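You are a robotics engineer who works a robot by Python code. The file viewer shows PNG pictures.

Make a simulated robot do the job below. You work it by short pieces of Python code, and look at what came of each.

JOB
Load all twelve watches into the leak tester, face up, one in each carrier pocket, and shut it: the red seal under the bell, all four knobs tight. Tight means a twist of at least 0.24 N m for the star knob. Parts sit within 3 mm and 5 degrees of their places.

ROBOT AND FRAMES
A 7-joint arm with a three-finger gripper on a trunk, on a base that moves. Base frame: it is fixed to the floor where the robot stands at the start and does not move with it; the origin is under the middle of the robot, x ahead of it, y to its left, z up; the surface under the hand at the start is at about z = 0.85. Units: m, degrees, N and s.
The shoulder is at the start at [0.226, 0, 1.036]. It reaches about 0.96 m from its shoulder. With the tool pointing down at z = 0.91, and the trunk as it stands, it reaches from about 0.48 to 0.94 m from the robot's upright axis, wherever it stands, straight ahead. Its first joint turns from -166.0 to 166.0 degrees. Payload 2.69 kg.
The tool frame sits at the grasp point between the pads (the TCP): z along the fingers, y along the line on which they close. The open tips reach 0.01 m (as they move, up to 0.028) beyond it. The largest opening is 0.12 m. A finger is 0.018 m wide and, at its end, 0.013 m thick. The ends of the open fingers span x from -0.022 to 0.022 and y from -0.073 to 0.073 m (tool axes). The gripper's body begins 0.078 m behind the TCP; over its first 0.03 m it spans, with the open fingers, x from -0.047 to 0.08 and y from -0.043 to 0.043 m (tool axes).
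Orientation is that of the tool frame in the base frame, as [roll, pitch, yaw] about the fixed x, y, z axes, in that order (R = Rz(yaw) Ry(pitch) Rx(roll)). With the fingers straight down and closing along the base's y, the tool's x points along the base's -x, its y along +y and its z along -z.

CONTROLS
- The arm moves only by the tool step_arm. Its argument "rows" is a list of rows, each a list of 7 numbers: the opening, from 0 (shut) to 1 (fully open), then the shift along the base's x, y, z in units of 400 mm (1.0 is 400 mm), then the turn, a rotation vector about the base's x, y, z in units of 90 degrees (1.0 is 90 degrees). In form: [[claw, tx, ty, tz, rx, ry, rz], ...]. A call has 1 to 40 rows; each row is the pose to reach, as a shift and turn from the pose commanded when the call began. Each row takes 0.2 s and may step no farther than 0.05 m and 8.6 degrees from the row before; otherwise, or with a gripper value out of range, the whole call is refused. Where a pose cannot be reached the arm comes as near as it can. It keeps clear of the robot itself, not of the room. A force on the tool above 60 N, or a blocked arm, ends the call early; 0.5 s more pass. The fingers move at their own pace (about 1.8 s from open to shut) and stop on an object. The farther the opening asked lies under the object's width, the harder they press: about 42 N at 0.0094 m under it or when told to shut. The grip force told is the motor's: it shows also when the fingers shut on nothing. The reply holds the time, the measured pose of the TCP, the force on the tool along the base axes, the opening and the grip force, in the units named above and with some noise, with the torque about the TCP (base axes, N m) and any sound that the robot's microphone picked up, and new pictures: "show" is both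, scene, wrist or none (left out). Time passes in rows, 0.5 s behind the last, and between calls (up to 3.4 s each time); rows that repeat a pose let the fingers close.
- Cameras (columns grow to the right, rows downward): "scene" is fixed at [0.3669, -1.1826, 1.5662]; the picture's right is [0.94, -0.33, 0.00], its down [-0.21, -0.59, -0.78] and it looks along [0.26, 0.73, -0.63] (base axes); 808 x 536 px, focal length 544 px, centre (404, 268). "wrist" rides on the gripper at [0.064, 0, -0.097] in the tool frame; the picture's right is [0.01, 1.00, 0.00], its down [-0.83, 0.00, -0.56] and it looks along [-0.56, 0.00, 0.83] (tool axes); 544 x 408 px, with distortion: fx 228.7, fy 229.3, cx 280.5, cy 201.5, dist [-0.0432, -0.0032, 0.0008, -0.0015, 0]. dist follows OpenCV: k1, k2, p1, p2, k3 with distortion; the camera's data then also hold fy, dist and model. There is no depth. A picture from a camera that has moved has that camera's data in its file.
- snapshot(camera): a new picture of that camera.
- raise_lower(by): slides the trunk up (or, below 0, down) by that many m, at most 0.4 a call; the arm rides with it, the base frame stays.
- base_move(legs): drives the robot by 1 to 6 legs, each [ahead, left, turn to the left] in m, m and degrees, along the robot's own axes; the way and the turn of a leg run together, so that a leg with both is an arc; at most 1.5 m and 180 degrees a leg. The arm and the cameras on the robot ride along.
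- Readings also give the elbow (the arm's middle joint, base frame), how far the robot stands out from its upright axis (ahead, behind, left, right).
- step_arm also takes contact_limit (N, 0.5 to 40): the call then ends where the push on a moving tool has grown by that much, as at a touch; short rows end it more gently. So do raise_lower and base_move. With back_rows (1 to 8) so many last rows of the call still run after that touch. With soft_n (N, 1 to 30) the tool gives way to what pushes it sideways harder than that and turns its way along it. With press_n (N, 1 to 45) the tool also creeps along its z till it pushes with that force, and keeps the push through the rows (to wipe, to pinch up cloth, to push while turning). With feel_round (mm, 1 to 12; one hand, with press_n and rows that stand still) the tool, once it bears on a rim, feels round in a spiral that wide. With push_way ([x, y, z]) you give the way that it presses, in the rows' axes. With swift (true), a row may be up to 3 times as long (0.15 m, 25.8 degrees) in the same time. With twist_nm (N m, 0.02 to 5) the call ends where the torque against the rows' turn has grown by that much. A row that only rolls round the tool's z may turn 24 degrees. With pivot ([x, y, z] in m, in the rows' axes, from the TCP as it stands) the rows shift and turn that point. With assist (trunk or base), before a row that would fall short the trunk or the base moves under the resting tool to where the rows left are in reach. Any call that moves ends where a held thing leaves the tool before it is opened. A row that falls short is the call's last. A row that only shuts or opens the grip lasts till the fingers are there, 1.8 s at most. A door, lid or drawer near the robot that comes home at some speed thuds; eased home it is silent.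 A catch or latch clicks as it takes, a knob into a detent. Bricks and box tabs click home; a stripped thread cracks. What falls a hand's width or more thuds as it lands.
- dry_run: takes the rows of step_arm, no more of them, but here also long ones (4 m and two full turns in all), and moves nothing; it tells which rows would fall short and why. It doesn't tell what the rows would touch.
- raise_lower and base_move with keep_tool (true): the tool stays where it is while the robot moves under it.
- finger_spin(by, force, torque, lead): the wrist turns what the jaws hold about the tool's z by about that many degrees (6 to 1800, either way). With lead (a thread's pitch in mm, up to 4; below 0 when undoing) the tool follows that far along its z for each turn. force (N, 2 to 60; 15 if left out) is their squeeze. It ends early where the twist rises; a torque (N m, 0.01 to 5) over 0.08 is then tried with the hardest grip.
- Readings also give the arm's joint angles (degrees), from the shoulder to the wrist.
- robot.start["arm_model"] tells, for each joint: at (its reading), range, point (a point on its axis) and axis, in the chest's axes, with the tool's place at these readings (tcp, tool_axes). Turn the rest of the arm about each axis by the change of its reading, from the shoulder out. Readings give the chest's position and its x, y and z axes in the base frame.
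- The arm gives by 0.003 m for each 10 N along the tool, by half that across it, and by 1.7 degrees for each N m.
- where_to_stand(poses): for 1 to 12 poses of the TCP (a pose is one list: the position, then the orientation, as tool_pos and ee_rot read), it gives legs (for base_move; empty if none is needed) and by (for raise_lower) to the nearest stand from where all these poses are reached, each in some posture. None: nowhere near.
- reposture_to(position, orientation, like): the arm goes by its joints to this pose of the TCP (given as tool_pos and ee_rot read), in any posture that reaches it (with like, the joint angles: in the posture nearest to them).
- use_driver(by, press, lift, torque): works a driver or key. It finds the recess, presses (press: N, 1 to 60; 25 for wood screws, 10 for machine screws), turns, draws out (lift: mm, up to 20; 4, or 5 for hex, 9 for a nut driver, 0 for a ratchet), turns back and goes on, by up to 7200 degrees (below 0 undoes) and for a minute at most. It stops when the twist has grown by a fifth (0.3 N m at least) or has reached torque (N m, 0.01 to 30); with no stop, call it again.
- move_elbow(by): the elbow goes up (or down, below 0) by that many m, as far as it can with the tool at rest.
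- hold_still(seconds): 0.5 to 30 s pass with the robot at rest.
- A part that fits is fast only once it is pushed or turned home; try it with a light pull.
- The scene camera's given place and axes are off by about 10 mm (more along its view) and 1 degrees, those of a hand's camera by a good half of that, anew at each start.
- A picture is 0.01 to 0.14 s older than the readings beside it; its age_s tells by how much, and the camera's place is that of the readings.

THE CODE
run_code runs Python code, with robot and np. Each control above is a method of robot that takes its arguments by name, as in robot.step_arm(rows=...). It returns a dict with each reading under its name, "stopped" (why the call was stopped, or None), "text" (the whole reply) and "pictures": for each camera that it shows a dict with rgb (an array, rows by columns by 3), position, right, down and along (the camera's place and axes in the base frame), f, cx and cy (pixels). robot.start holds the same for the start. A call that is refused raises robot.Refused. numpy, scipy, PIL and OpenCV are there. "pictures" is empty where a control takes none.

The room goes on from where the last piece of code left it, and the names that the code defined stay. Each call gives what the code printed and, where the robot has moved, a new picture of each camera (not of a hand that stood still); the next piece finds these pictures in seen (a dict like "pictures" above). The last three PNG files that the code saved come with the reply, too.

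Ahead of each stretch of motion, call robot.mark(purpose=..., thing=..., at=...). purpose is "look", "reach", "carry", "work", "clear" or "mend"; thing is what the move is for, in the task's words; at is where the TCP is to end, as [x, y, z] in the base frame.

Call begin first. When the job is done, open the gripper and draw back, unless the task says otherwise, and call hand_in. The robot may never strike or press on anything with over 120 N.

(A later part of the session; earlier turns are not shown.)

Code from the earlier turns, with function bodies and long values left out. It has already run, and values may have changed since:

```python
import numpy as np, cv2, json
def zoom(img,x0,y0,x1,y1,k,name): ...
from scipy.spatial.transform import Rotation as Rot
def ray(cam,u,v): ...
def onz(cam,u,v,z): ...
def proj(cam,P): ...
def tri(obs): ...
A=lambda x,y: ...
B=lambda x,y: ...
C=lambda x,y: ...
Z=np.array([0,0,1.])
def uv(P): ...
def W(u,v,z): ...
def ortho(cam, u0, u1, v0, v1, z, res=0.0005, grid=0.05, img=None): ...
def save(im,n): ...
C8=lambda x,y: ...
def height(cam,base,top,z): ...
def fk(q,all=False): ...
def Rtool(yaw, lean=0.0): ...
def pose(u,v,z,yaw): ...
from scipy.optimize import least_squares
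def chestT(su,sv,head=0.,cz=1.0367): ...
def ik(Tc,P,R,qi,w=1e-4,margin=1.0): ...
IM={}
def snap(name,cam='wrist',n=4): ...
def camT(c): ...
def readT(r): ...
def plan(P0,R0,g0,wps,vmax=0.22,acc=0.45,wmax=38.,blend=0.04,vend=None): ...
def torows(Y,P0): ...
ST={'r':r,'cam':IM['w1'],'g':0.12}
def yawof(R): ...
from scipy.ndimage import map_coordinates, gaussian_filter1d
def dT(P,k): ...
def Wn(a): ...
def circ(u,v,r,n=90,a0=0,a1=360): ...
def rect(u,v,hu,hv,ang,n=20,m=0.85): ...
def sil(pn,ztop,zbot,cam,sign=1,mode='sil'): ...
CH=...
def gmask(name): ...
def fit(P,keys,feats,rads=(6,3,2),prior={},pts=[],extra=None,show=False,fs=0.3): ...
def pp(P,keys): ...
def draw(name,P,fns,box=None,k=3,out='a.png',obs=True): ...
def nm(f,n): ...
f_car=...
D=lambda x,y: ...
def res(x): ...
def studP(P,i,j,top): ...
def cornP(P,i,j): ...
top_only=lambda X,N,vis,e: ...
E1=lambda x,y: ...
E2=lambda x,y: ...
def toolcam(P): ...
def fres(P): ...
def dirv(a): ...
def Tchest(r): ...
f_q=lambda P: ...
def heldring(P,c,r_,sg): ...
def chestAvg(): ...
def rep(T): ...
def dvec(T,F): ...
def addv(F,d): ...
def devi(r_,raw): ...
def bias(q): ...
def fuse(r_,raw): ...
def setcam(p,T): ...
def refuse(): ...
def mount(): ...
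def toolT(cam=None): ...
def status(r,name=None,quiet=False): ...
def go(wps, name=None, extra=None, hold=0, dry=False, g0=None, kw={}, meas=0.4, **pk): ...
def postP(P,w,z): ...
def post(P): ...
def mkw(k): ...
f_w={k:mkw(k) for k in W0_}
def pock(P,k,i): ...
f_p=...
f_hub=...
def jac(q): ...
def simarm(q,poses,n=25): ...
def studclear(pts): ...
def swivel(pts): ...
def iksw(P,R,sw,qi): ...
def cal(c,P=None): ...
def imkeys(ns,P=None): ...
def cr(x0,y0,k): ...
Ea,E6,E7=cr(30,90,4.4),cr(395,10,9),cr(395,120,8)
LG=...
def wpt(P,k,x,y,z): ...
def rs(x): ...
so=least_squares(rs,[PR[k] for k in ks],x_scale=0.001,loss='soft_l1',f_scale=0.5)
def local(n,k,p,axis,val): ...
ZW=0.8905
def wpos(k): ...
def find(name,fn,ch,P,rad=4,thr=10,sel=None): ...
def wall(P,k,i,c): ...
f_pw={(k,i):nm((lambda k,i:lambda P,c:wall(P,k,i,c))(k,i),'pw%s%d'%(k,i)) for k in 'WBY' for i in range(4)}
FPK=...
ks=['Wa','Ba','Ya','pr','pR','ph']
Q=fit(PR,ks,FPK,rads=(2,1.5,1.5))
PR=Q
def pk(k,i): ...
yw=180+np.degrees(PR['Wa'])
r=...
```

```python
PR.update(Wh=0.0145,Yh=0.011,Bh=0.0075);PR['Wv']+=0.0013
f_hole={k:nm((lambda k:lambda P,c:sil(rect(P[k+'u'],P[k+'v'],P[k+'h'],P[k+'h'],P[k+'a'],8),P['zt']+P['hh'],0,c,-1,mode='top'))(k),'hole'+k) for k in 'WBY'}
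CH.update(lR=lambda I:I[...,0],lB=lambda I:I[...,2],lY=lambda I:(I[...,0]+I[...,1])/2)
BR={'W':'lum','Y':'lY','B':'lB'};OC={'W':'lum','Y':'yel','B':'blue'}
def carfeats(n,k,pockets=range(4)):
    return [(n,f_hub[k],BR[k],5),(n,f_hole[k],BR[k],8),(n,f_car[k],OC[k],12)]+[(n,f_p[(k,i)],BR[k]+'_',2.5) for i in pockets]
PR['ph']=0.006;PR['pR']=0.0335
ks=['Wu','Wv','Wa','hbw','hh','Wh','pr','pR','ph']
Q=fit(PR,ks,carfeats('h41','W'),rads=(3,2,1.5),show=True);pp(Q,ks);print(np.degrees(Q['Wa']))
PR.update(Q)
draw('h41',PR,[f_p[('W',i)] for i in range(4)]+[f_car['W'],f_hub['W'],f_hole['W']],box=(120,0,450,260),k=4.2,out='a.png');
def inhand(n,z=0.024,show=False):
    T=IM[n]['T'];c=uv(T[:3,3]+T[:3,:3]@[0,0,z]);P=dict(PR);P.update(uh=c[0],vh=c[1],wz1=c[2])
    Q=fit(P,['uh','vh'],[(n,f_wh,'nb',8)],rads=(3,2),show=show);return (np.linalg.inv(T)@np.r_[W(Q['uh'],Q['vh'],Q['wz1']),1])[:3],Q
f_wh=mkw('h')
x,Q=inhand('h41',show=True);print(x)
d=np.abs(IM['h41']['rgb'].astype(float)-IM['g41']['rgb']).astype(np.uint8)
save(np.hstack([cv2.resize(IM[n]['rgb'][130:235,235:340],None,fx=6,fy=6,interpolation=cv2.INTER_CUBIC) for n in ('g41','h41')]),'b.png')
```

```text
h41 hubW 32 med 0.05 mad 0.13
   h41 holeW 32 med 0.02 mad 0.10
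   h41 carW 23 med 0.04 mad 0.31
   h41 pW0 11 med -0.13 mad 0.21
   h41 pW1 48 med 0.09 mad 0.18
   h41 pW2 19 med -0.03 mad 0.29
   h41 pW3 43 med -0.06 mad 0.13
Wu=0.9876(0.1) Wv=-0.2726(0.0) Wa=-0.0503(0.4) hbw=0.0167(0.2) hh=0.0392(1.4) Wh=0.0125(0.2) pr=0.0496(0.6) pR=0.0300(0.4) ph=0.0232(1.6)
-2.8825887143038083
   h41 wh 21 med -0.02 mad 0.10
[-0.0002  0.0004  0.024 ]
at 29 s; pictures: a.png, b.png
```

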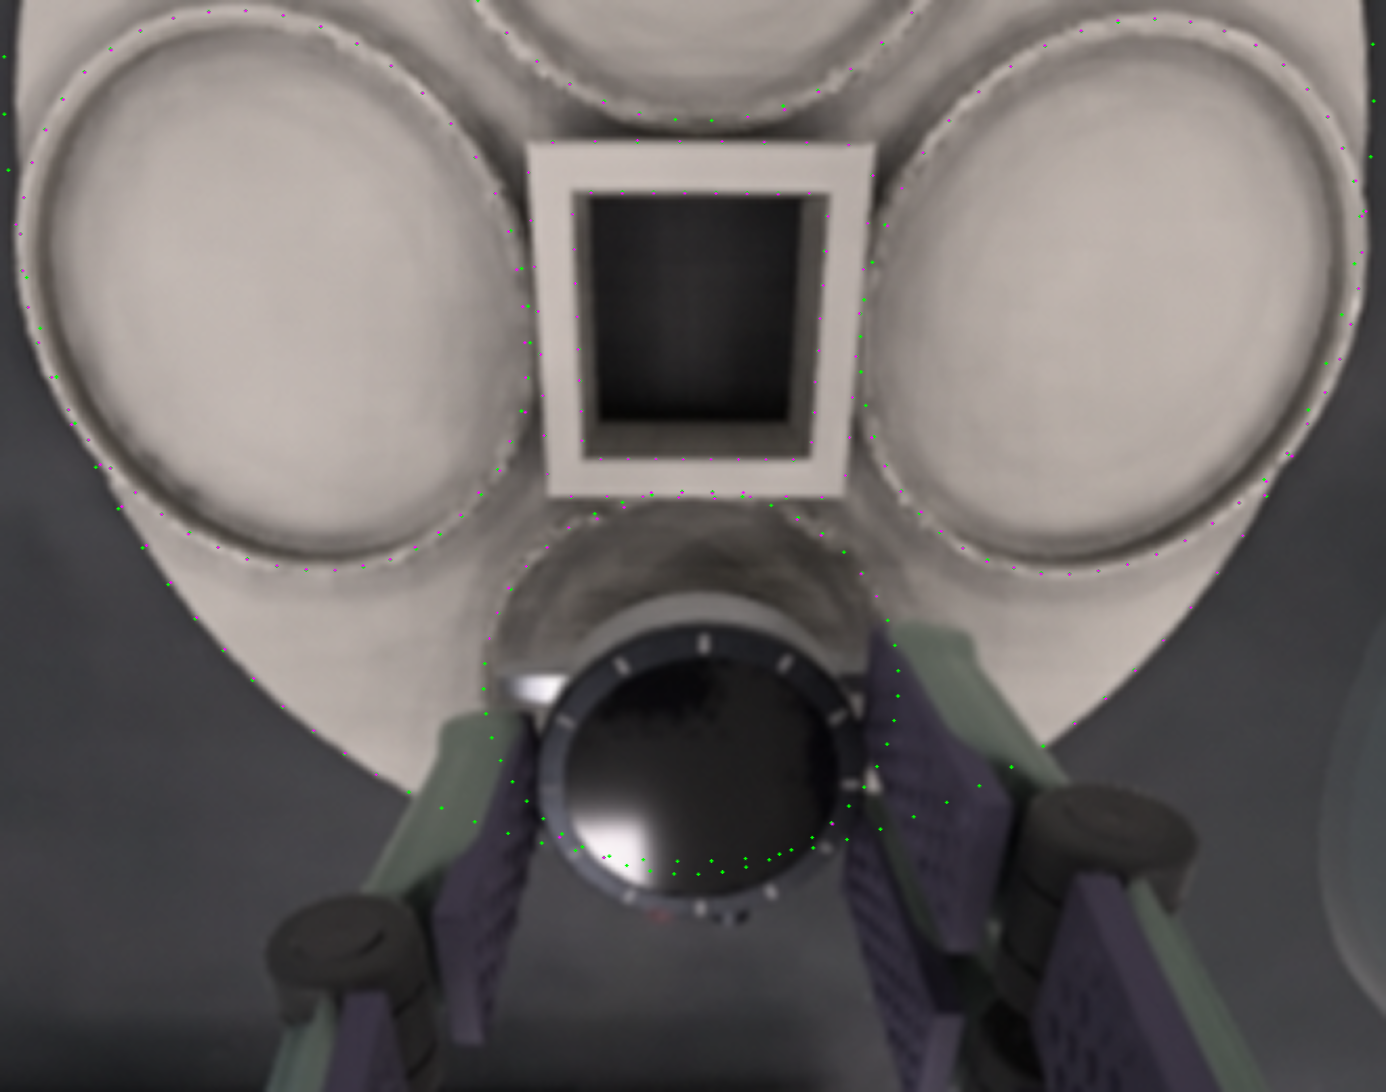

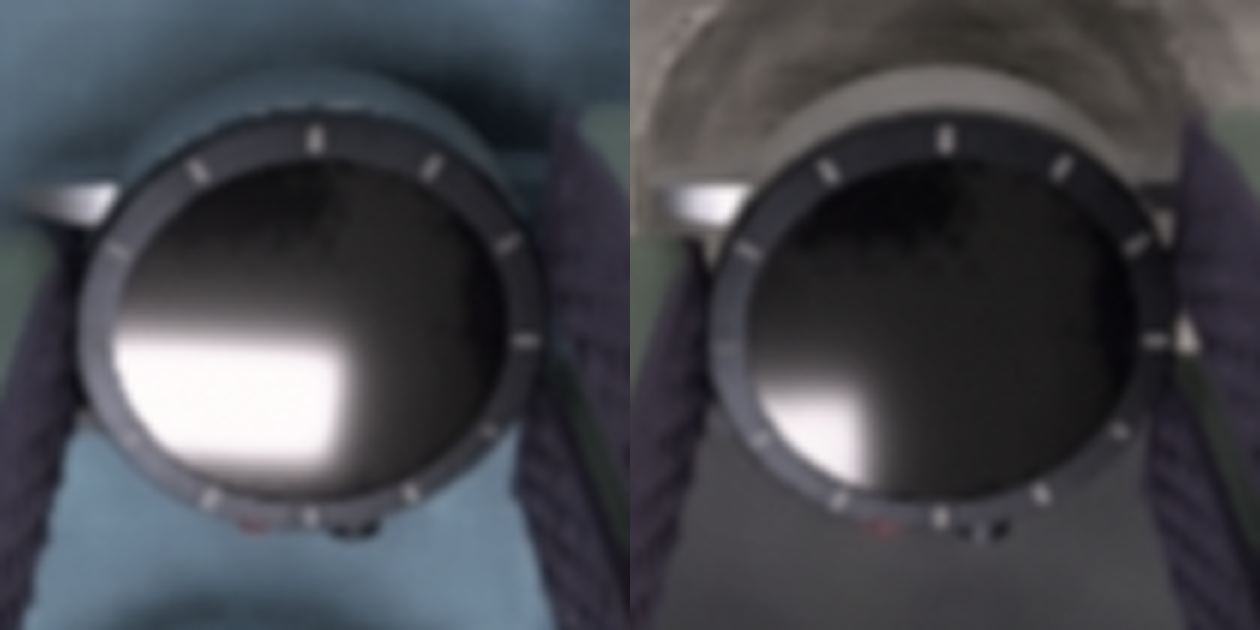

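```python
PR.update(Wu=0.9862,Wv=-0.2728,hbw=0.019,hh=0.024,Wh=0.0143,pr=0.056,pR=0.0338,ph=0.006)
nobell=lambda X,N,vis,e:e[:,1]<340
FC=carfeats('h41','W')+[('h41',f_car['B'],'blue',12),('s0',f_hole['W'],'lum',8),('s0',f_hub['W'],'lum',5,lambda X,N,vis,e:vis),('s0',f_car['W'],'lum',15,nobell)]+[('s0',f_p[('W',i)],'lum_',3,nobell) for i in range(3)]
FC+=[('w1',f_car['W'],'lum',15),('w6',f_car['W'],'lum',15),('w5',f_car['W'],'lum',15)]
for k in 'BY':
    FC+=[(n,f_hole[k],BR[k],8) for n in ['s0','w1']]+[(n,f_car[k],OC[k],8) for n in ['s0','w1','a41','g41']]+[(n,f_p[(k,i)],BR[k]+'_',2.5) for n in ['a41','g41'] for i in (2,)]
IK_,ipr=imkeys(['h41','g41'])
ks=['Wu','Wv','Wa','Bu','Bv','Yu','Yv','hbw','hh','Wh','Yh','Bh','pr','pR','ph','cr','ct']
Q=fit(PR,ks+IK_,FC,rads=(2,1.5),show=True,prior={**ipr,'ph':(0.006,0.0003),'ct':(0.002,0.0005)});pp(Q,ks);print(np.degrees(Q['Wa']),np.array([Q[k] for k in IK_]).reshape(-1,6)*1000)
PR.update(Q)
f_pi={(k,i):nm((lambda k,i:lambda P,c:sil(circ(*pock(P,k,i),P['pRi'],48),P['zt']+P['ph'],0,c,-1,mode='top'))(k,i),'pi%s%d'%(k,i)) for k in 'WBY' for i in range(4)}
PR['pRi']=0.0328
Q=fit(PR,['pRi'],[('h41',f_pi[('W',i)],'lum',5,lambda X,N,vis,e:vis) for i in (1,3)],rads=(2,1.5));pp(Q,['pRi'])
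T=toolT();print('watch now',uv(T[:3,3]+T[:3,:3]@[-0.0002,0.0004,0.03]),'pocket',pk('W',2))
```

```text
h41 hubW 32 med 0.01 mad 0.07
   h41 holeW 32 med 0.07 mad 0.13
   h41 carW 27 med 0.14 mad 0.14
   h41 pW0 12 med -0.02 mad 0.25
   h41 pW1 48 med 0.07 mad 0.17
   h41 pW2 18 med -0.06 mad 0.27
   h41 pW3 43 med -0.05 mad 0.14
   h41 carB 14 med 0.13 mad 0.18
   s0 holeW 32 med -0.08 mad 0.11
   s0 hubW 16 med -0.05 mad 0.12
   s0 carW 40 med 0.07 mad 0.12
   s0 pW0 21 med -0.25 mad 0.29
   s0 pW1 42 med 0.21 mad 0.28
   s0 pW2 25 med -0.19 mad 0.20
   w1 carW 68 med -0.04 mad 0.08
   w6 carW 59 med 0.12 mad 0.19
   w5 carW 29 med -0.06 mad 0.07
   s0 holeB 32 med 0.03 mad 0.15
   w1 holeB 32 med -0.05 mad 0.17
   s0 carB 84 med 0.05 mad 0.13
   w1 carB 90 med -0.10 mad 0.13
   a41 carB 16 med -0.10 mad 0.17
   g41 carB 11 med -0.30 mad 0.30
   a41 pB2 17 med 0.11 mad 0.17
   g41 pB2 10 med 0.23 mad 0.29
   s0 holeY 32 med 0.08 mad 0.09
   w1 holeY 32 med -0.04 mad 0.09
   s0 carY 87 med -0.00 mad 0.12
   w1 carY 74 med -0.03 mad 0.09
   a41 carY 16 med -0.11 mad 0.18
   g41 carY 15 med 0.22 mad 0.34
   a41 pY2 13 med 0.04 mad 0.24
   g41 pY2 14 med -0.11 mad 0.26
Wu=0.9859(0.1) Wv=-0.2741(0.1) Wa=-0.0488(0.8) Bu=1.0250(0.1) Bv=-0.0654(0.1) Yu=1.0076(0.0) Yv=0.1416(0.1) hbw=0.0190(0.0) hh=0.0239(0.1) Wh=0.0143(0.0) Yh=0.0100(0.1) Bh=0.0060(0.1) pr=0.0561(0.0) pR=0.0339(0.0) ph=0.0069(0.1) cr=0.0909(0.0) ct=0.0020(0.1)
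-2.7952891722561164 [[-0.7315 -1.0899  0.574   0.0752  0.3512  1.5587]
 [-0.2395 -0.1309  0.0993  0.008  -0.0369  0.3262]]
pRi=0.0325(0.1)
watch now [ 0.9302 -0.2712  0.8767] pocket [ 0.9299 -0.2714]
at 29 s; pictures: none, as the robot has not moved
```

```python
def locfit(n,k,pockets=range(4),show=False,hub=True):
    P={a:b for a,b in PR.items() if not a.startswith(n+'_')}
    fe=carfeats(n,k,pockets)
    Q=fit(P,[k+'u',k+'v',k+'a'],fe if hub else fe[2:],rads=(4,2.5,1.5),show=show,prior={k+'a':(PR[k+'a'],0.003)})
    print('local',k,'du,dv mm',np.round(1000*np.array([Q[k+'u']-PR[k+'u'],Q[k+'v']-PR[k+'v']]),1),'da %.2f'%np.degrees(Q[k+'a']-PR[k+'a']),'n',sum(len(o['e']) for o in Q['_obs']),'sd',np.round(1000*np.array(list(Q['_sd'].values())),2))
    return Q
def placetarget(n,k,i,Q=None):
    Q=Q or locfit(n,k);x,_=inhand(n);T=IM[n]['T'];x[2]=0.032
    now=uv(T[:3,3]+T[:3,:3]@x)[:2];d=pock(Q,k,i)-now;print('in hand',np.round(1000*x[:2],1),'move',np.round(1000*d,1))
    return uv(T[:3,3])[:2]+d
g_=placetarget('h41','W',2)
r=go([(W(*g_,0.899),None,None),(W(*g_,0.8875),None,None)],name='p41',vmax=0.014,acc=0.1,blend=0.003,meas=1.0,kw=dict(contact_limit=3))
Q=locfit('p41','W');placetarget('p41','W',2,Q)
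draw('p41',Q,[f_p[('W',i)] for i in range(4)],box=(180,60,400,260),k=6,out='a.png',obs=False);
```

```text
local W du,dv mm [0.3 1.2] da -0.09 n 216 sd [0.02 0.02 0.54]
in hand [-0.7  1.7] move [0.5 2.4]
t=31.4 uvz [ 0.9314 -0.2693  0.8924] yaw 177.11 tilt [0.26 0.1 ] gap 0.0465 grip 24.6 F [1.2 0.3 1.1] Tq [ 0.01  0.01 -0.03]
   q [-29.8, 106.5, 92.8, 91.4, 73.8, 86.9, -57.6] elbow [0.724 0.023 1.138] cz 1.0372 err [ 0.5 -0.7  4.9] [-0.03 -0.08 -0.03] dev [-0.5  0.4 -1.3] stop: stopped in row 8: the force on the tool changed by as much as was asked; the commanded pose now lies on the row's line, as far along as the tool got
   >> stopped in row 8: the force on the tool changed by as much as was asked; the commanded pose now lies on the row's line, as far along as the tool got
local W du,dv mm [0.8 0.4] da -0.12 n 211 sd [0.02 0.02 0.5 ]
in hand [-0.3  0.4] move [-0.6 -1.3]
at 31 s; pictures: scene, wrist, a.png
```

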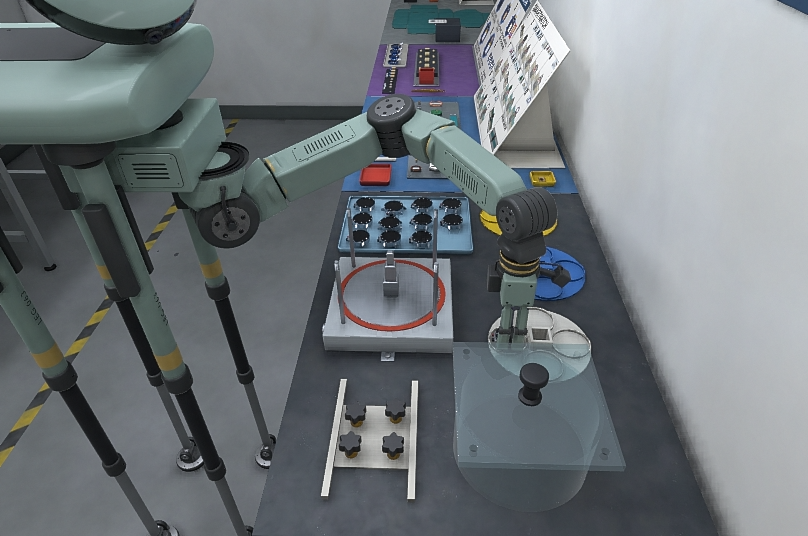

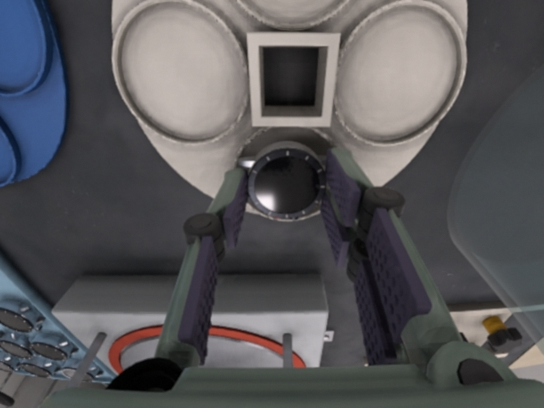

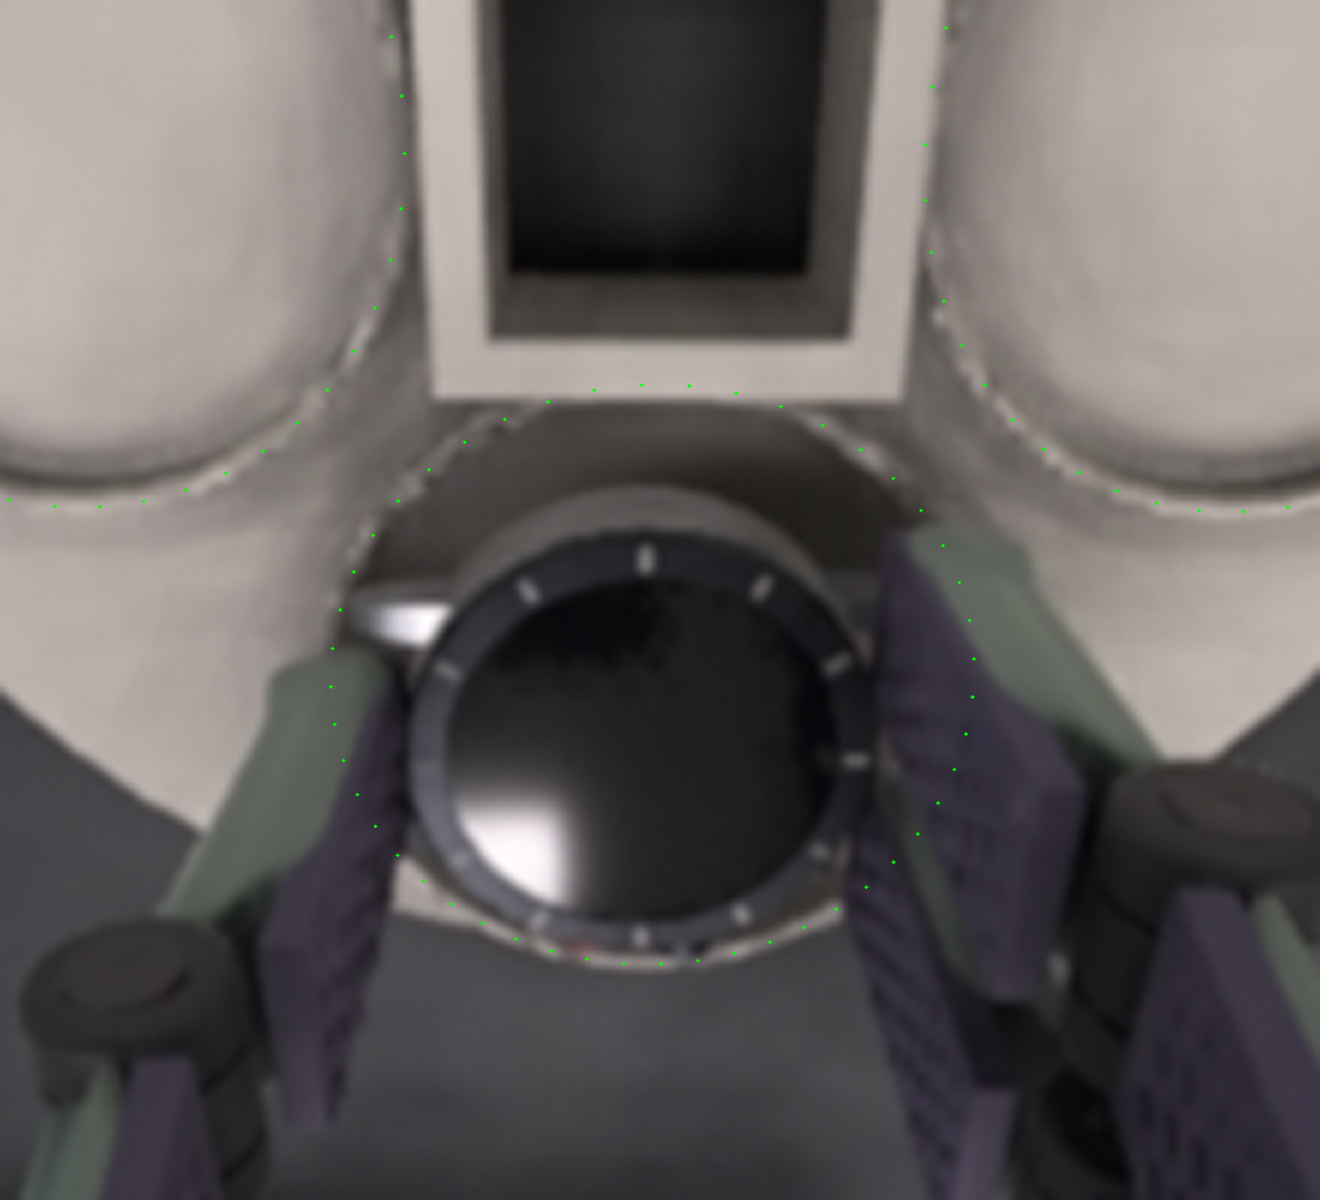

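```python
def inhand(n,z=0.024,show=False):
    T=IM[n]['T'];c=uv(T[:3,3]+T[:3,:3]@[0,0,z]);P={a:b for a,b in PR.items() if not a.startswith(n+'_')};P.update(uh=c[0],vh=c[1],wz1=c[2])
    Q=fit(P,['uh','vh'],[(n,f_wh,'nb',8)],rads=(3,2),show=show);return (np.linalg.inv(T)@np.r_[W(Q['uh'],Q['vh'],Q['wz1']),1])[:3],Q
g_=placetarget('p41','W',2,Q)
r=go([(W(*g_,0.8926),None,None),(W(*g_,0.8875),None,None)],name='p41b',vmax=0.008,acc=0.1,blend=0.0005,meas=1.0,kw=dict(contact_limit=3))
Q=locfit('p41b','W');placetarget('p41b','W',2,Q)
def zfit(n,k,Q):
    Q2=fit(Q,[k+'u',k+'v',k+'a','zt'],carfeats(n,k),rads=(2,1.5));return Q2['zt']
print('bench z seen',zfit('p41b','W',Q),zfit('h41','W',locfit('h41','W')))
```

```text
in hand [-0.3  0.4] move [-0.6 -1.3]
t=32.8 uvz [ 0.9305 -0.2704  0.8916] yaw 177.14 tilt [0.23 0.11] gap 0.0465 grip 24.0 F [-0.2  0.3  0.4] Tq [0. 0. 0.]
   q [-29.7, 106.5, 92.9, 91.5, 73.8, 86.8, -57.8] elbow [0.723 0.026 1.136] cz 1.0372 err [-0.3  0.2  4.1] [0.   0.03 0.03] dev [-1.1 -0.3 -1.3] stop: stopped in row 4: the force on the tool changed by as much as was asked; the commanded pose now lies on the row's line, as far along as the tool got
   >> stopped in row 4: the force on the tool changed by as much as was asked; the commanded pose now lies on the row's line, as far along as the tool got
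local W du,dv mm [0.6 0.5] da -0.14 n 207 sd [0.02 0.02 0.56]
in hand [-0.3  0.4] move [0.1 0. ]
local W du,dv mm [0.3 1.2] da -0.09 n 216 sd [0.02 0.02 0.54]
bench z seen 0.8500968207681828 0.8492496712360735
at 33 s; pictures: scene, wrist
```

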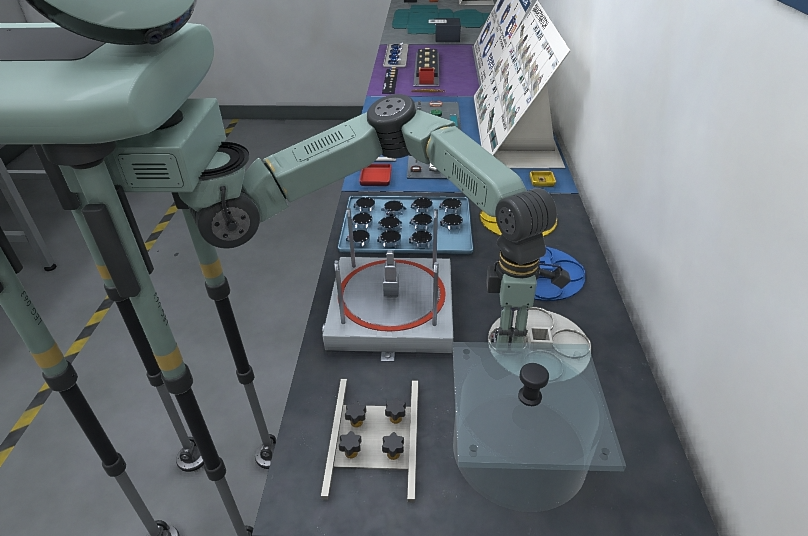

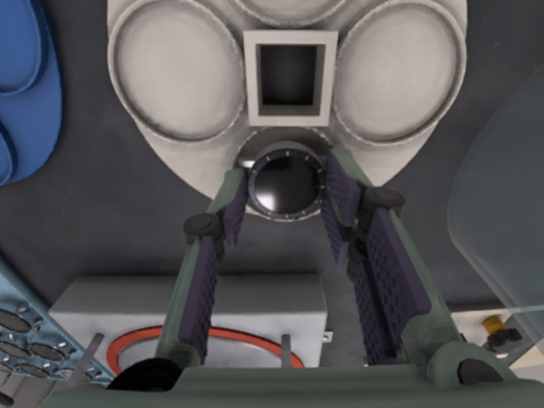

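```python
robot.mark(purpose='clear',thing='watch',at=list(toolT()[:3,3]))
def release(g,name=None,dz=0.0):
    rows=[[g/0.12,0,0,dz/0.4,0,0,0]];r=robot.step_arm(rows=rows);ST['g']=g;ST['C'][2,3]+=dz;status(r,name);return r
r=release(0.056,'r41')
def seat(n,k,i,Q=None):
    Q=Q or locfit(n,k);P=dict(Q);c=pock(Q,k,i);P.update(uh=c[0],vh=c[1],wz1=0.8672)
    Q2=fit(P,['uh','vh'],[(n,f_wh,'nb',8)],rads=(4,2));print('watch - pocket mm',np.round(1000*(np.array([Q2['uh'],Q2['vh']])-c),1),'n',len(Q2['_obs'][0]['e']));return Q2
seat('r41','W',2)
for sw in (76,62,55):
    print(sw,end=': ')
    for n_,P_,y in [('W0',pk('W',0),177),('W1',pk('W',1),267),('W3',pk('W',3),267),('W2',pk('W',2),177),('B0',pk('B',0),180),('B3',pk('B',3),270),('w11',wpos('11'),180),('w31',wpos('31'),180)]:
        q,pts,e=iksw(W(*P_,0.891),Rtool(y),sw,np.array([-40,100,85,70,80,92,-50.]));print(n_,'%.3f z%.3f q2 %.0f q7 %.0f|'%(studclear(pts),pts[3][2],q[1],q[6]),end=' ')
    print()
```

```text
t=33.4 uvz [ 0.9304 -0.2705  0.8915] yaw 177.13 tilt [0.22 0.1 ] gap 0.0561 grip 0.1 F [ 0.  -0.3 -0.2] Tq [0.05 0.02 0.01]
   q [-29.7, 106.5, 92.9, 91.5, 73.8, 86.8, -57.8] elbow [0.723 0.026 1.136] cz 1.0372 err [-0.1 -0.1 -0.1] [-0.01  0.01 -0.01] dev [-1.1 -0.2 -1.3] stop: None
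   >> mean force: [0.45, -0.18, -0.06]
local W du,dv mm [0.5 0.4] da -0.15 n 213 sd [0.02 0.02 0.55]
watch - pocket mm [0.3 0. ] n 21
76: W0 0.066 z1.117 q2 104 q7 -40| W1 0.104 z1.131 q2 106 q7 -136| W3 0.072 z1.126 q2 105 q7 -143| W2 0.106 z1.138 q2 106 q7 -58| B0 0.094 z1.111 q2 103 q7 -20| B3 0.117 z1.126 q2 105 q7 -125| w11 0.172 z1.158 q2 108 q7 -34| w31 0.174 z1.152 q2 108 q7 -36| 
62: W0 0.085 z1.150 q2 110 q7 -37| W1 0.120 z1.176 q2 114 q7 -132| W3 0.096 z1.168 q2 113 q7 -139| W2 0.126 z1.190 q2 116 q7 -54| B0 0.101 z1.138 q2 108 q7 -18| B3 0.127 z1.167 q2 113 q7 -122| w11 0.172 z1.230 q2 121 q7 -28| w31 0.174 z1.218 q2 120 q7 -31| 
55: W0 0.093 z1.165 q2 113 q7 -35| W1 0.127 z1.197 q2 119 q7 -130| W3 0.107 z1.187 q2 117 q7 -137| W2 0.135 z1.214 q2 121 q7 -51| B0 0.104 z1.150 q2 111 q7 -16| B3 0.132 z1.186 q2 117 q7 -120| w11 0.172 z1.263 q2 128 q7 -25| w31 0.174 z1.249 q2 127 q7 -28|
at 33 s; pictures: scene, wrist
```

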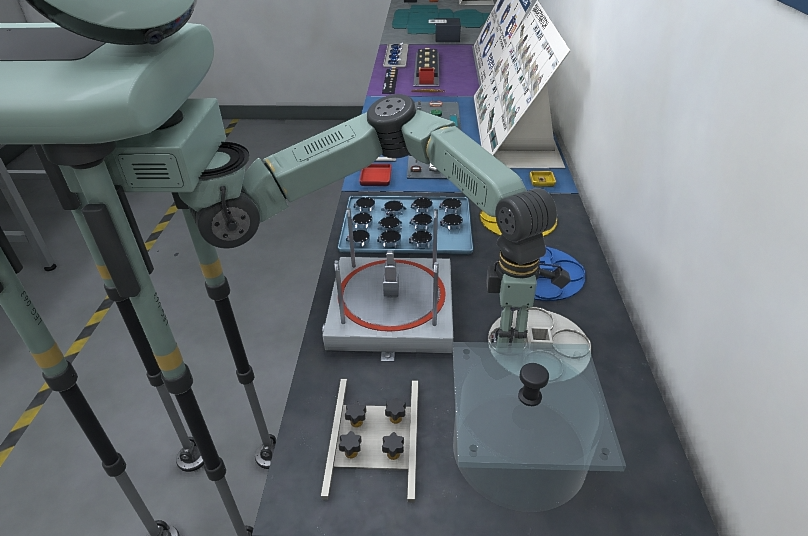

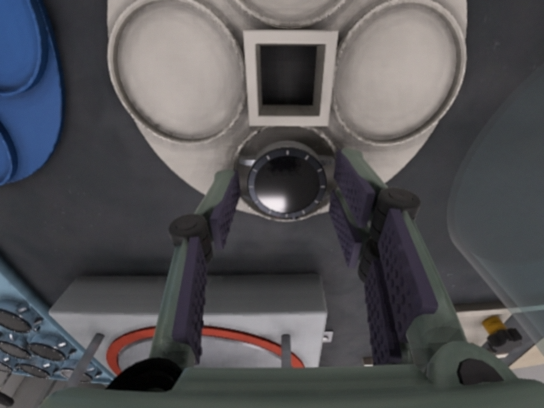

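```python
def gripyaw(k): return 180+np.degrees(PR['a'+k])
ZW=0.891
def reach(k,yaw=None,via=[],name=None,zt=0.945):
    p=uv(toolT()[:3,3]);yaw=gripyaw(k) if yaw is None else yaw
    robot.mark(purpose='reach',thing='watch',at=list(W(*wpos(k),ZW)))
    y0=yawof(toolT()[:3,:3]);y0=y0+360 if y0<45 else y0
    pts=[p[:2]]+[np.array(v) for v in via]+[wpos(k)];d=np.r_[0,np.cumsum(np.linalg.norm(np.diff(pts,axis=0),axis=1))]
    wp=[(W(p[0],p[1],zt),None,0.056)]+[(W(*v,zt+0.005),Rtool(y0+(yaw-y0)*d[i+1]/d[-1]),None) for i,v in enumerate(via)]+[(W(*wpos(k),zt),Rtool(yaw),None),(W(*wpos(k),ZW),None,None)]
    r=go(wp,hold=1,extra=[0.039],name=name or 'g'+k,vmax=0.21,acc=0.4,vend=0.15,wmax=41,blend=[0.028]+[0.08]*len(via)+[0.028],meas=0.3)
    x,_=inhand(name or 'g'+k);print('in hand',np.round(1000*x[:2],1),'swivel %.0f'%swivel(fk(r['joint angles'],True)[1]));ST['x']=x;return r
def carry(k,c,i,yaw,via=[],zt=0.945):
    p=uv(toolT()[:3,3]);tg=pk(c,i);x=ST['x'].copy();tg=uv(W(*tg,0)-Rtool(yaw)@x)[:2]
    robot.mark(purpose='carry',thing='watch',at=list(W(*tg,ZW)))
    y0=yawof(toolT()[:3,:3]);y0=y0+360 if y0<45 else y0
    pts=[p[:2]]+[np.array(v) for v in via]+[tg];d=np.r_[0,np.cumsum(np.linalg.norm(np.diff(pts,axis=0),axis=1))]
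    wp=[(W(p[0],p[1],zt),None,None)]+[(W(*v,zt+0.005),Rtool(y0+(yaw-y0)*d[j+1]/d[-1]),None) for j,v in enumerate(via)]+[(W(*tg,zt),Rtool(yaw),None),(W(*tg,0.904),None,None)]
    r=go(wp,name='h'+k,vmax=0.2,acc=0.35,vend=0.15,wmax=41,blend=[0.028]+[0.08]*len(via)+[0.028],meas=0.3)
    Tc=Tchest(r);pts=(Tc[:3,:3]@fk(r['joint angles'],True)[1].T).T+Tc[:3,3];print('stud dist %.3f'%studclear(pts));return r
robot.mark(purpose='reach',thing='watch',at=list(W(*wpos('42'),ZW)))
r=robot.move_elbow(by=0.04);status(r)
r=reach('42',via=[(0.905,-0.09)])
draw('g42',PR,[f_w['42']],box=(170,100,400,300),k=5,out='a.png',obs=False);
```

```text
t=34.3 uvz [ 0.93   -0.2706  0.891 ] yaw 177.17 tilt [0.18 0.16] gap 0.0559 grip 0.1 F [ 0.5 -0.9  0.3] Tq [ 0.02 -0.    0.02]
   q [-28.8, 114.0, 100.4, 91.4, 66.1, 80.0, -55.2] elbow [0.711 0.016 1.172] cz 1.0352 err [-0.5 -0.2 -0.5] [0.05 0.05 0.03] dev [-0.8 -0.1 -0.8] stop: None
t=38.6 uvz [0.8477 0.1091 0.891 ] yaw 186.15 tilt [-0.13 -0.29] gap 0.0464 grip 25.5 F [-0.6 -0.7  0.5] Tq [0.01 0.01 0.02]
   q [-79.3, 103.3, 87.2, 102.6, 76.1, 89.8, -29.5] elbow [0.503 0.222 1.12 ] cz 1.0356 err [-0.5  0.6 -0. ] [-0.29  0.13 -0.26] dev [-0.9  0.2 -1.3] stop: None
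   >> mean force: [0.06, 0.14, 0.18]
in hand [0.7 0.1] swivel 81
at 39 s; pictures: scene, wrist, a.png
```

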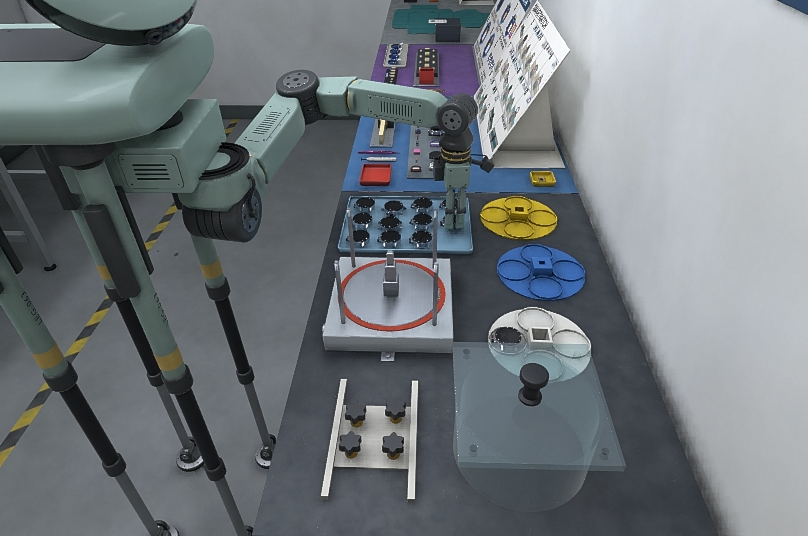

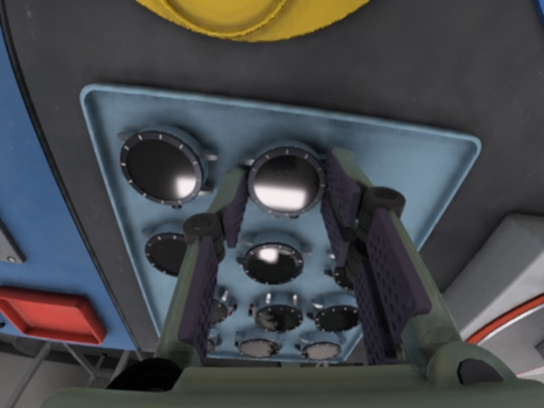

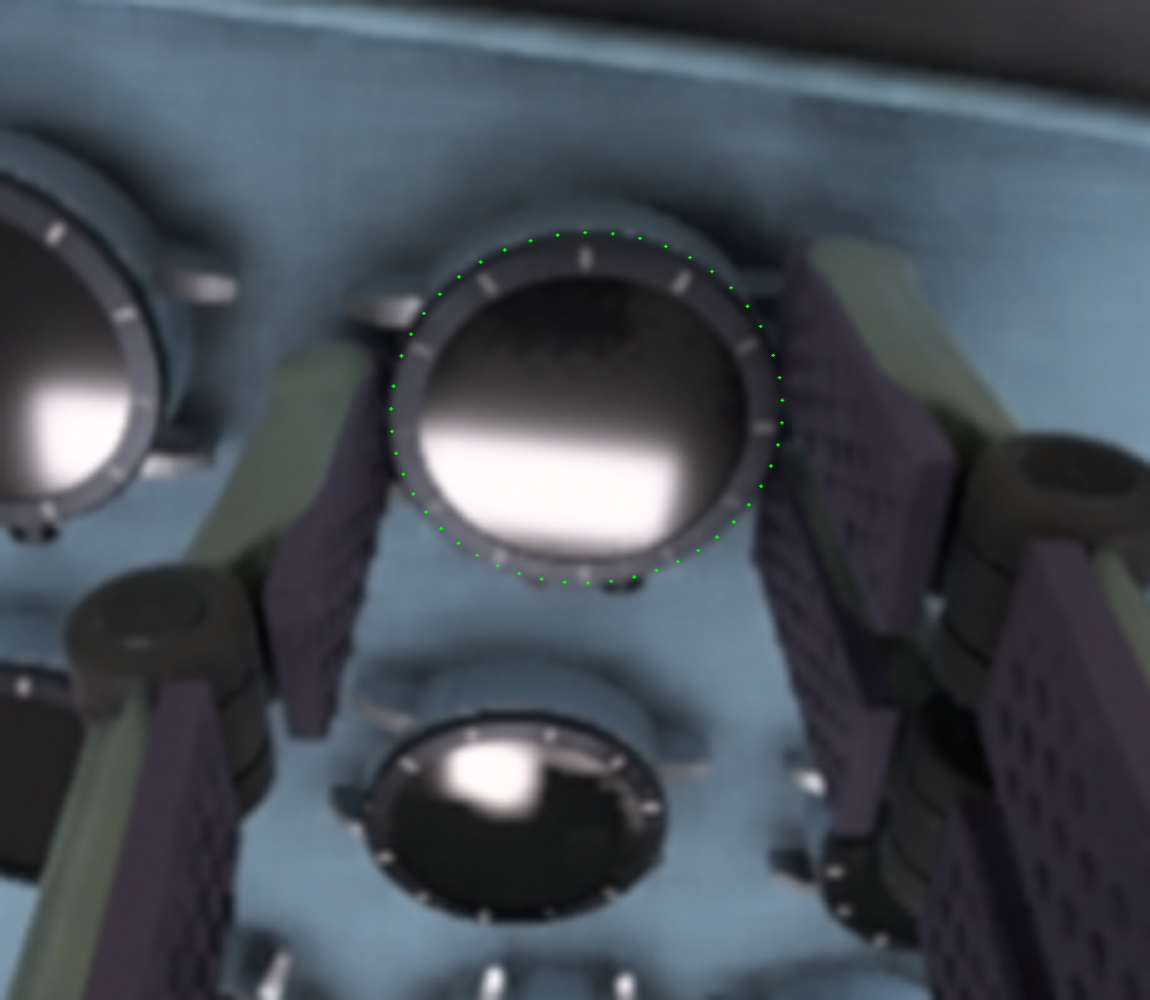

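```python
def place(k,c,i,zc=0.8915):
    g_=placetarget('h'+k,c,i);z0=uv(toolT()[:3,3])[2]
    r=go([(W(*g_,max(zc+0.007,z0-0.008)),None,None),(W(*g_,zc-0.003),None,None)],name='p'+k,vmax=0.02,acc=0.1,vend=0.03,blend=0.003,meas=1.0,kw=dict(contact_limit=3))
    Q=locfit('p'+k,c);placetarget('p'+k,c,i,Q)
    draw('p'+k,Q,[f_p[(c,j)] for j in range(4)],box=(180,60,400,260),k=4,out='a.png',obs=False);return r
r=carry('42','W',1,270+np.degrees(PR['Wa']),via=[(0.92,-0.07)]);print('swivel',swivel(fk(r['joint angles'],True)[1]))
Q=locfit('h42','W');placetarget('h42','W',1,Q)
draw('h42',Q,[f_p[('W',i)] for i in range(4)]+[f_car['W'],f_hub['W'],f_hole['W']],k=2.5,out='a.png');
```

```text
t=42.3 uvz [ 0.9884 -0.2192  0.903 ] yaw -93.05 tilt [-0.15 -0.34] gap 0.0464 grip 25.5 F [-0.3 -0.1 -1. ] Tq [-0.02 -0.05  0.01]
   q [-29.9, 107.7, 96.2, 79.3, 71.1, 87.3, -134.7] elbow [0.724 0.029 1.145] cz 1.0384 err [-0.1 -0.4 -1. ] [-0.34  0.15 -0.25] dev [-0.8  0.5 -1.4] stop: None
stud dist 0.109
swivel 73.90325261936017
local W du,dv mm [ 0.9 -0.6] da -0.25 n 221 sd [0.03 0.03 0.98]
in hand [0.7 0.2] move [ 1.3 -0. ]
at 42 s; pictures: scene, wrist, a.png
```

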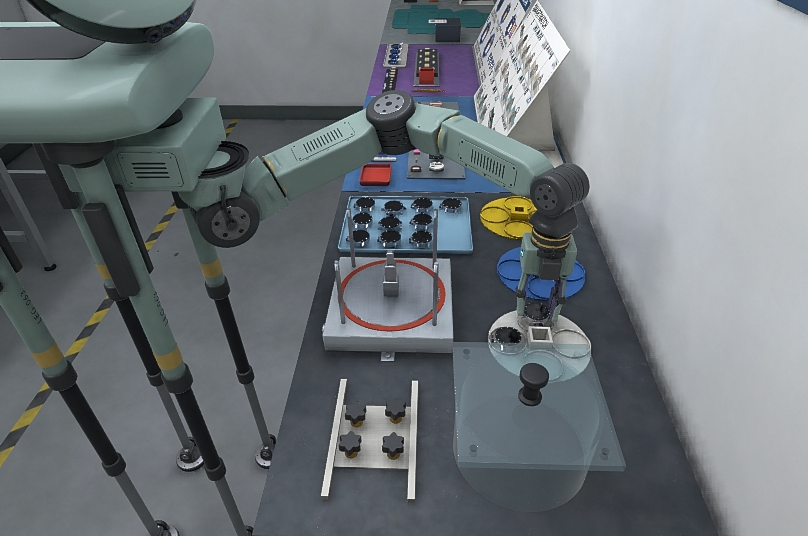

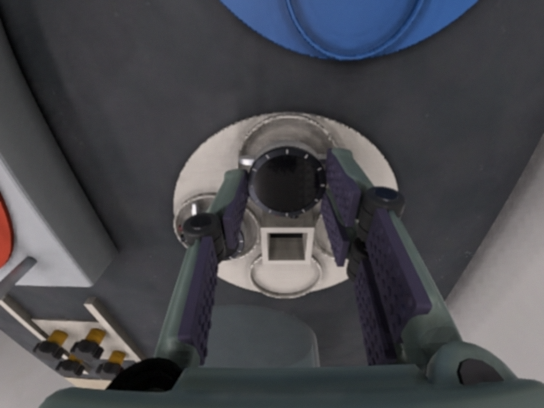

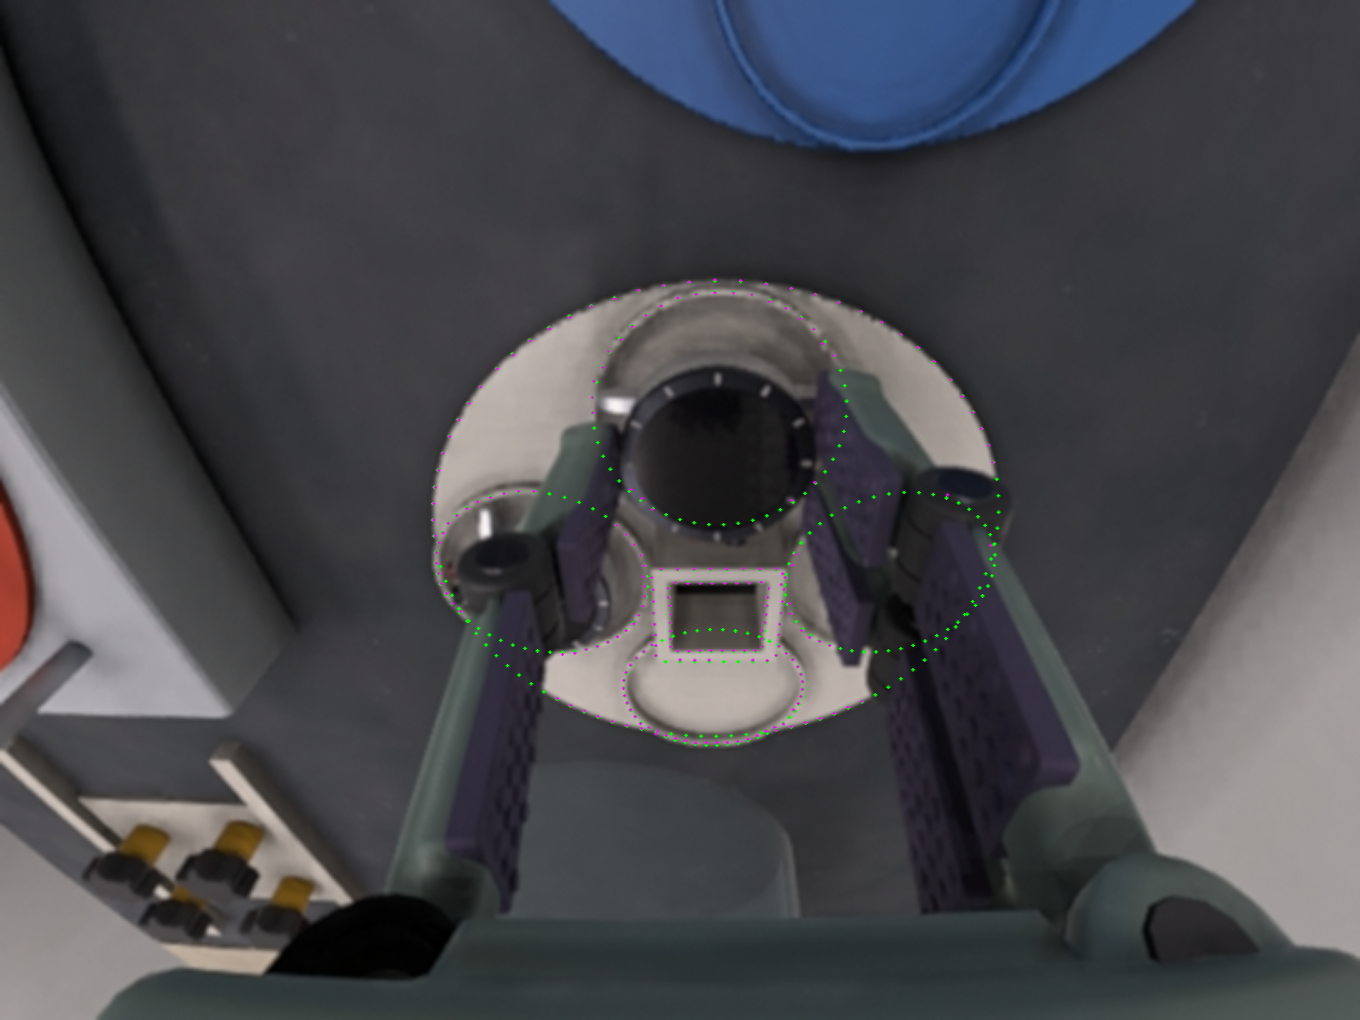

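```python
def place(k,c,i,zc=0.8915):
    g_=placetarget('h'+k,c,i);z0=uv(toolT()[:3,3])[2]
    r=go([(W(*g_,max(zc+0.007,z0-0.008)),None,None),(W(*g_,zc-0.003),None,None)],name='p'+k,vmax=0.02,acc=0.1,vend=0.03,blend=0.003,meas=1.0,kw=dict(contact_limit=3))
    Q=locfit('p'+k,c);d=placetarget('p'+k,c,i,Q)-uv(toolT()[:3,3])[:2];z=uv(toolT()[:3,3])[2]
    ok=np.linalg.norm(d)<0.0014 and 0.889<z<0.8928 and r['finger_gap']>0.044
    if ok:
        robot.mark(purpose='clear',thing='watch',at=list(toolT()[:3,3]));release(0.056,'r'+k);seat('r'+k,c,i)
    else: print('NOT RELEASED',d,z)
    draw(('r' if ok else 'p')+k,Q,[f_p[(c,j)] for j in range(4)],box=(180,60,400,260),k=4,out='a.png',obs=False);return ok
if place('42','W',1):
    r=reach('31',via=[(0.89,-0.035)])
```

```text
local W du,dv mm [ 0.9 -0.6] da -0.25 n 221 sd [0.03 0.03 0.98]
in hand [0.7 0.2] move [ 1.3 -0. ]
t=44.2 uvz [ 0.9892 -0.2179  0.8909] yaw -93.03 tilt [-0.06 -0.26] gap 0.0464 grip 25.0 F [0.3 0.3 0.2] Tq [ 0.02 -0.06  0.02]
   q [-29.9, 106.3, 96.2, 79.4, 72.6, 87.0, -134.9] elbow [0.722 0.027 1.133] cz 1.0373 err [-0.5  1.3  2.4] [ 0.08 -0.09  0.02] dev [-0.3 -1.1 -0.3] stop: stopped in row 6: the force on the tool changed by as much as was asked; the commanded pose now lies on the row's line, as far along as the tool got
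   >> stopped in row 6: the force on the tool changed by as much as was asked; the commanded pose now lies on the row's line, as far along as the tool got
local W du,dv mm [0.3 0.3] da -0.25 n 228 sd [0.03 0.03 0.9 ]
in hand [0.7 0.1] move [-0.1 -0.4]
t=45.3 uvz [ 0.9892 -0.218   0.891 ] yaw -93.03 tilt [-0.06 -0.26] gap 0.0561 grip 0.1 F [ 0.  -0.3  0.3] Tq [-0.01 -0.   -0.01]
   q [-29.9, 106.3, 96.2, 79.4, 72.6, 87.0, -134.9] elbow [0.722 0.027 1.133] cz 1.0373 err [ 0.  -0.1  0.1] [-0.01 -0.   -0.  ] dev [-0.3 -1.  -0.2] stop: None
   >> mean force: [0.12, 0.12, 0.21]
local W du,dv mm [0.3 0.2] da -0.22 n 239 sd [0.03 0.03 0.88]
watch - pocket mm [0.1 0.6] n 27
t=50.1 uvz [0.7756 0.0374 0.8909] yaw 186.63 tilt [ 0.29 -0.19] gap 0.0461 grip 24.5 F [-0.9  0.1  0.2] Tq [0.   0.   0.01]
   q [-84.5, 97.7, 79.9, 122.3, 78.1, 94.0, -45.3] elbow [0.474 0.235 1.092] cz 1.0378 err [-0.6 -0.6 -0.1] [-0.19 -0.29  0.32] dev [-0.3 -0.2  0.2] stop: None
   >> mean force: [0.15, 0.25, 0.14]
in hand [-0.1  0.1] swivel 88
at 50 s; pictures: scene, wrist, a.png
```

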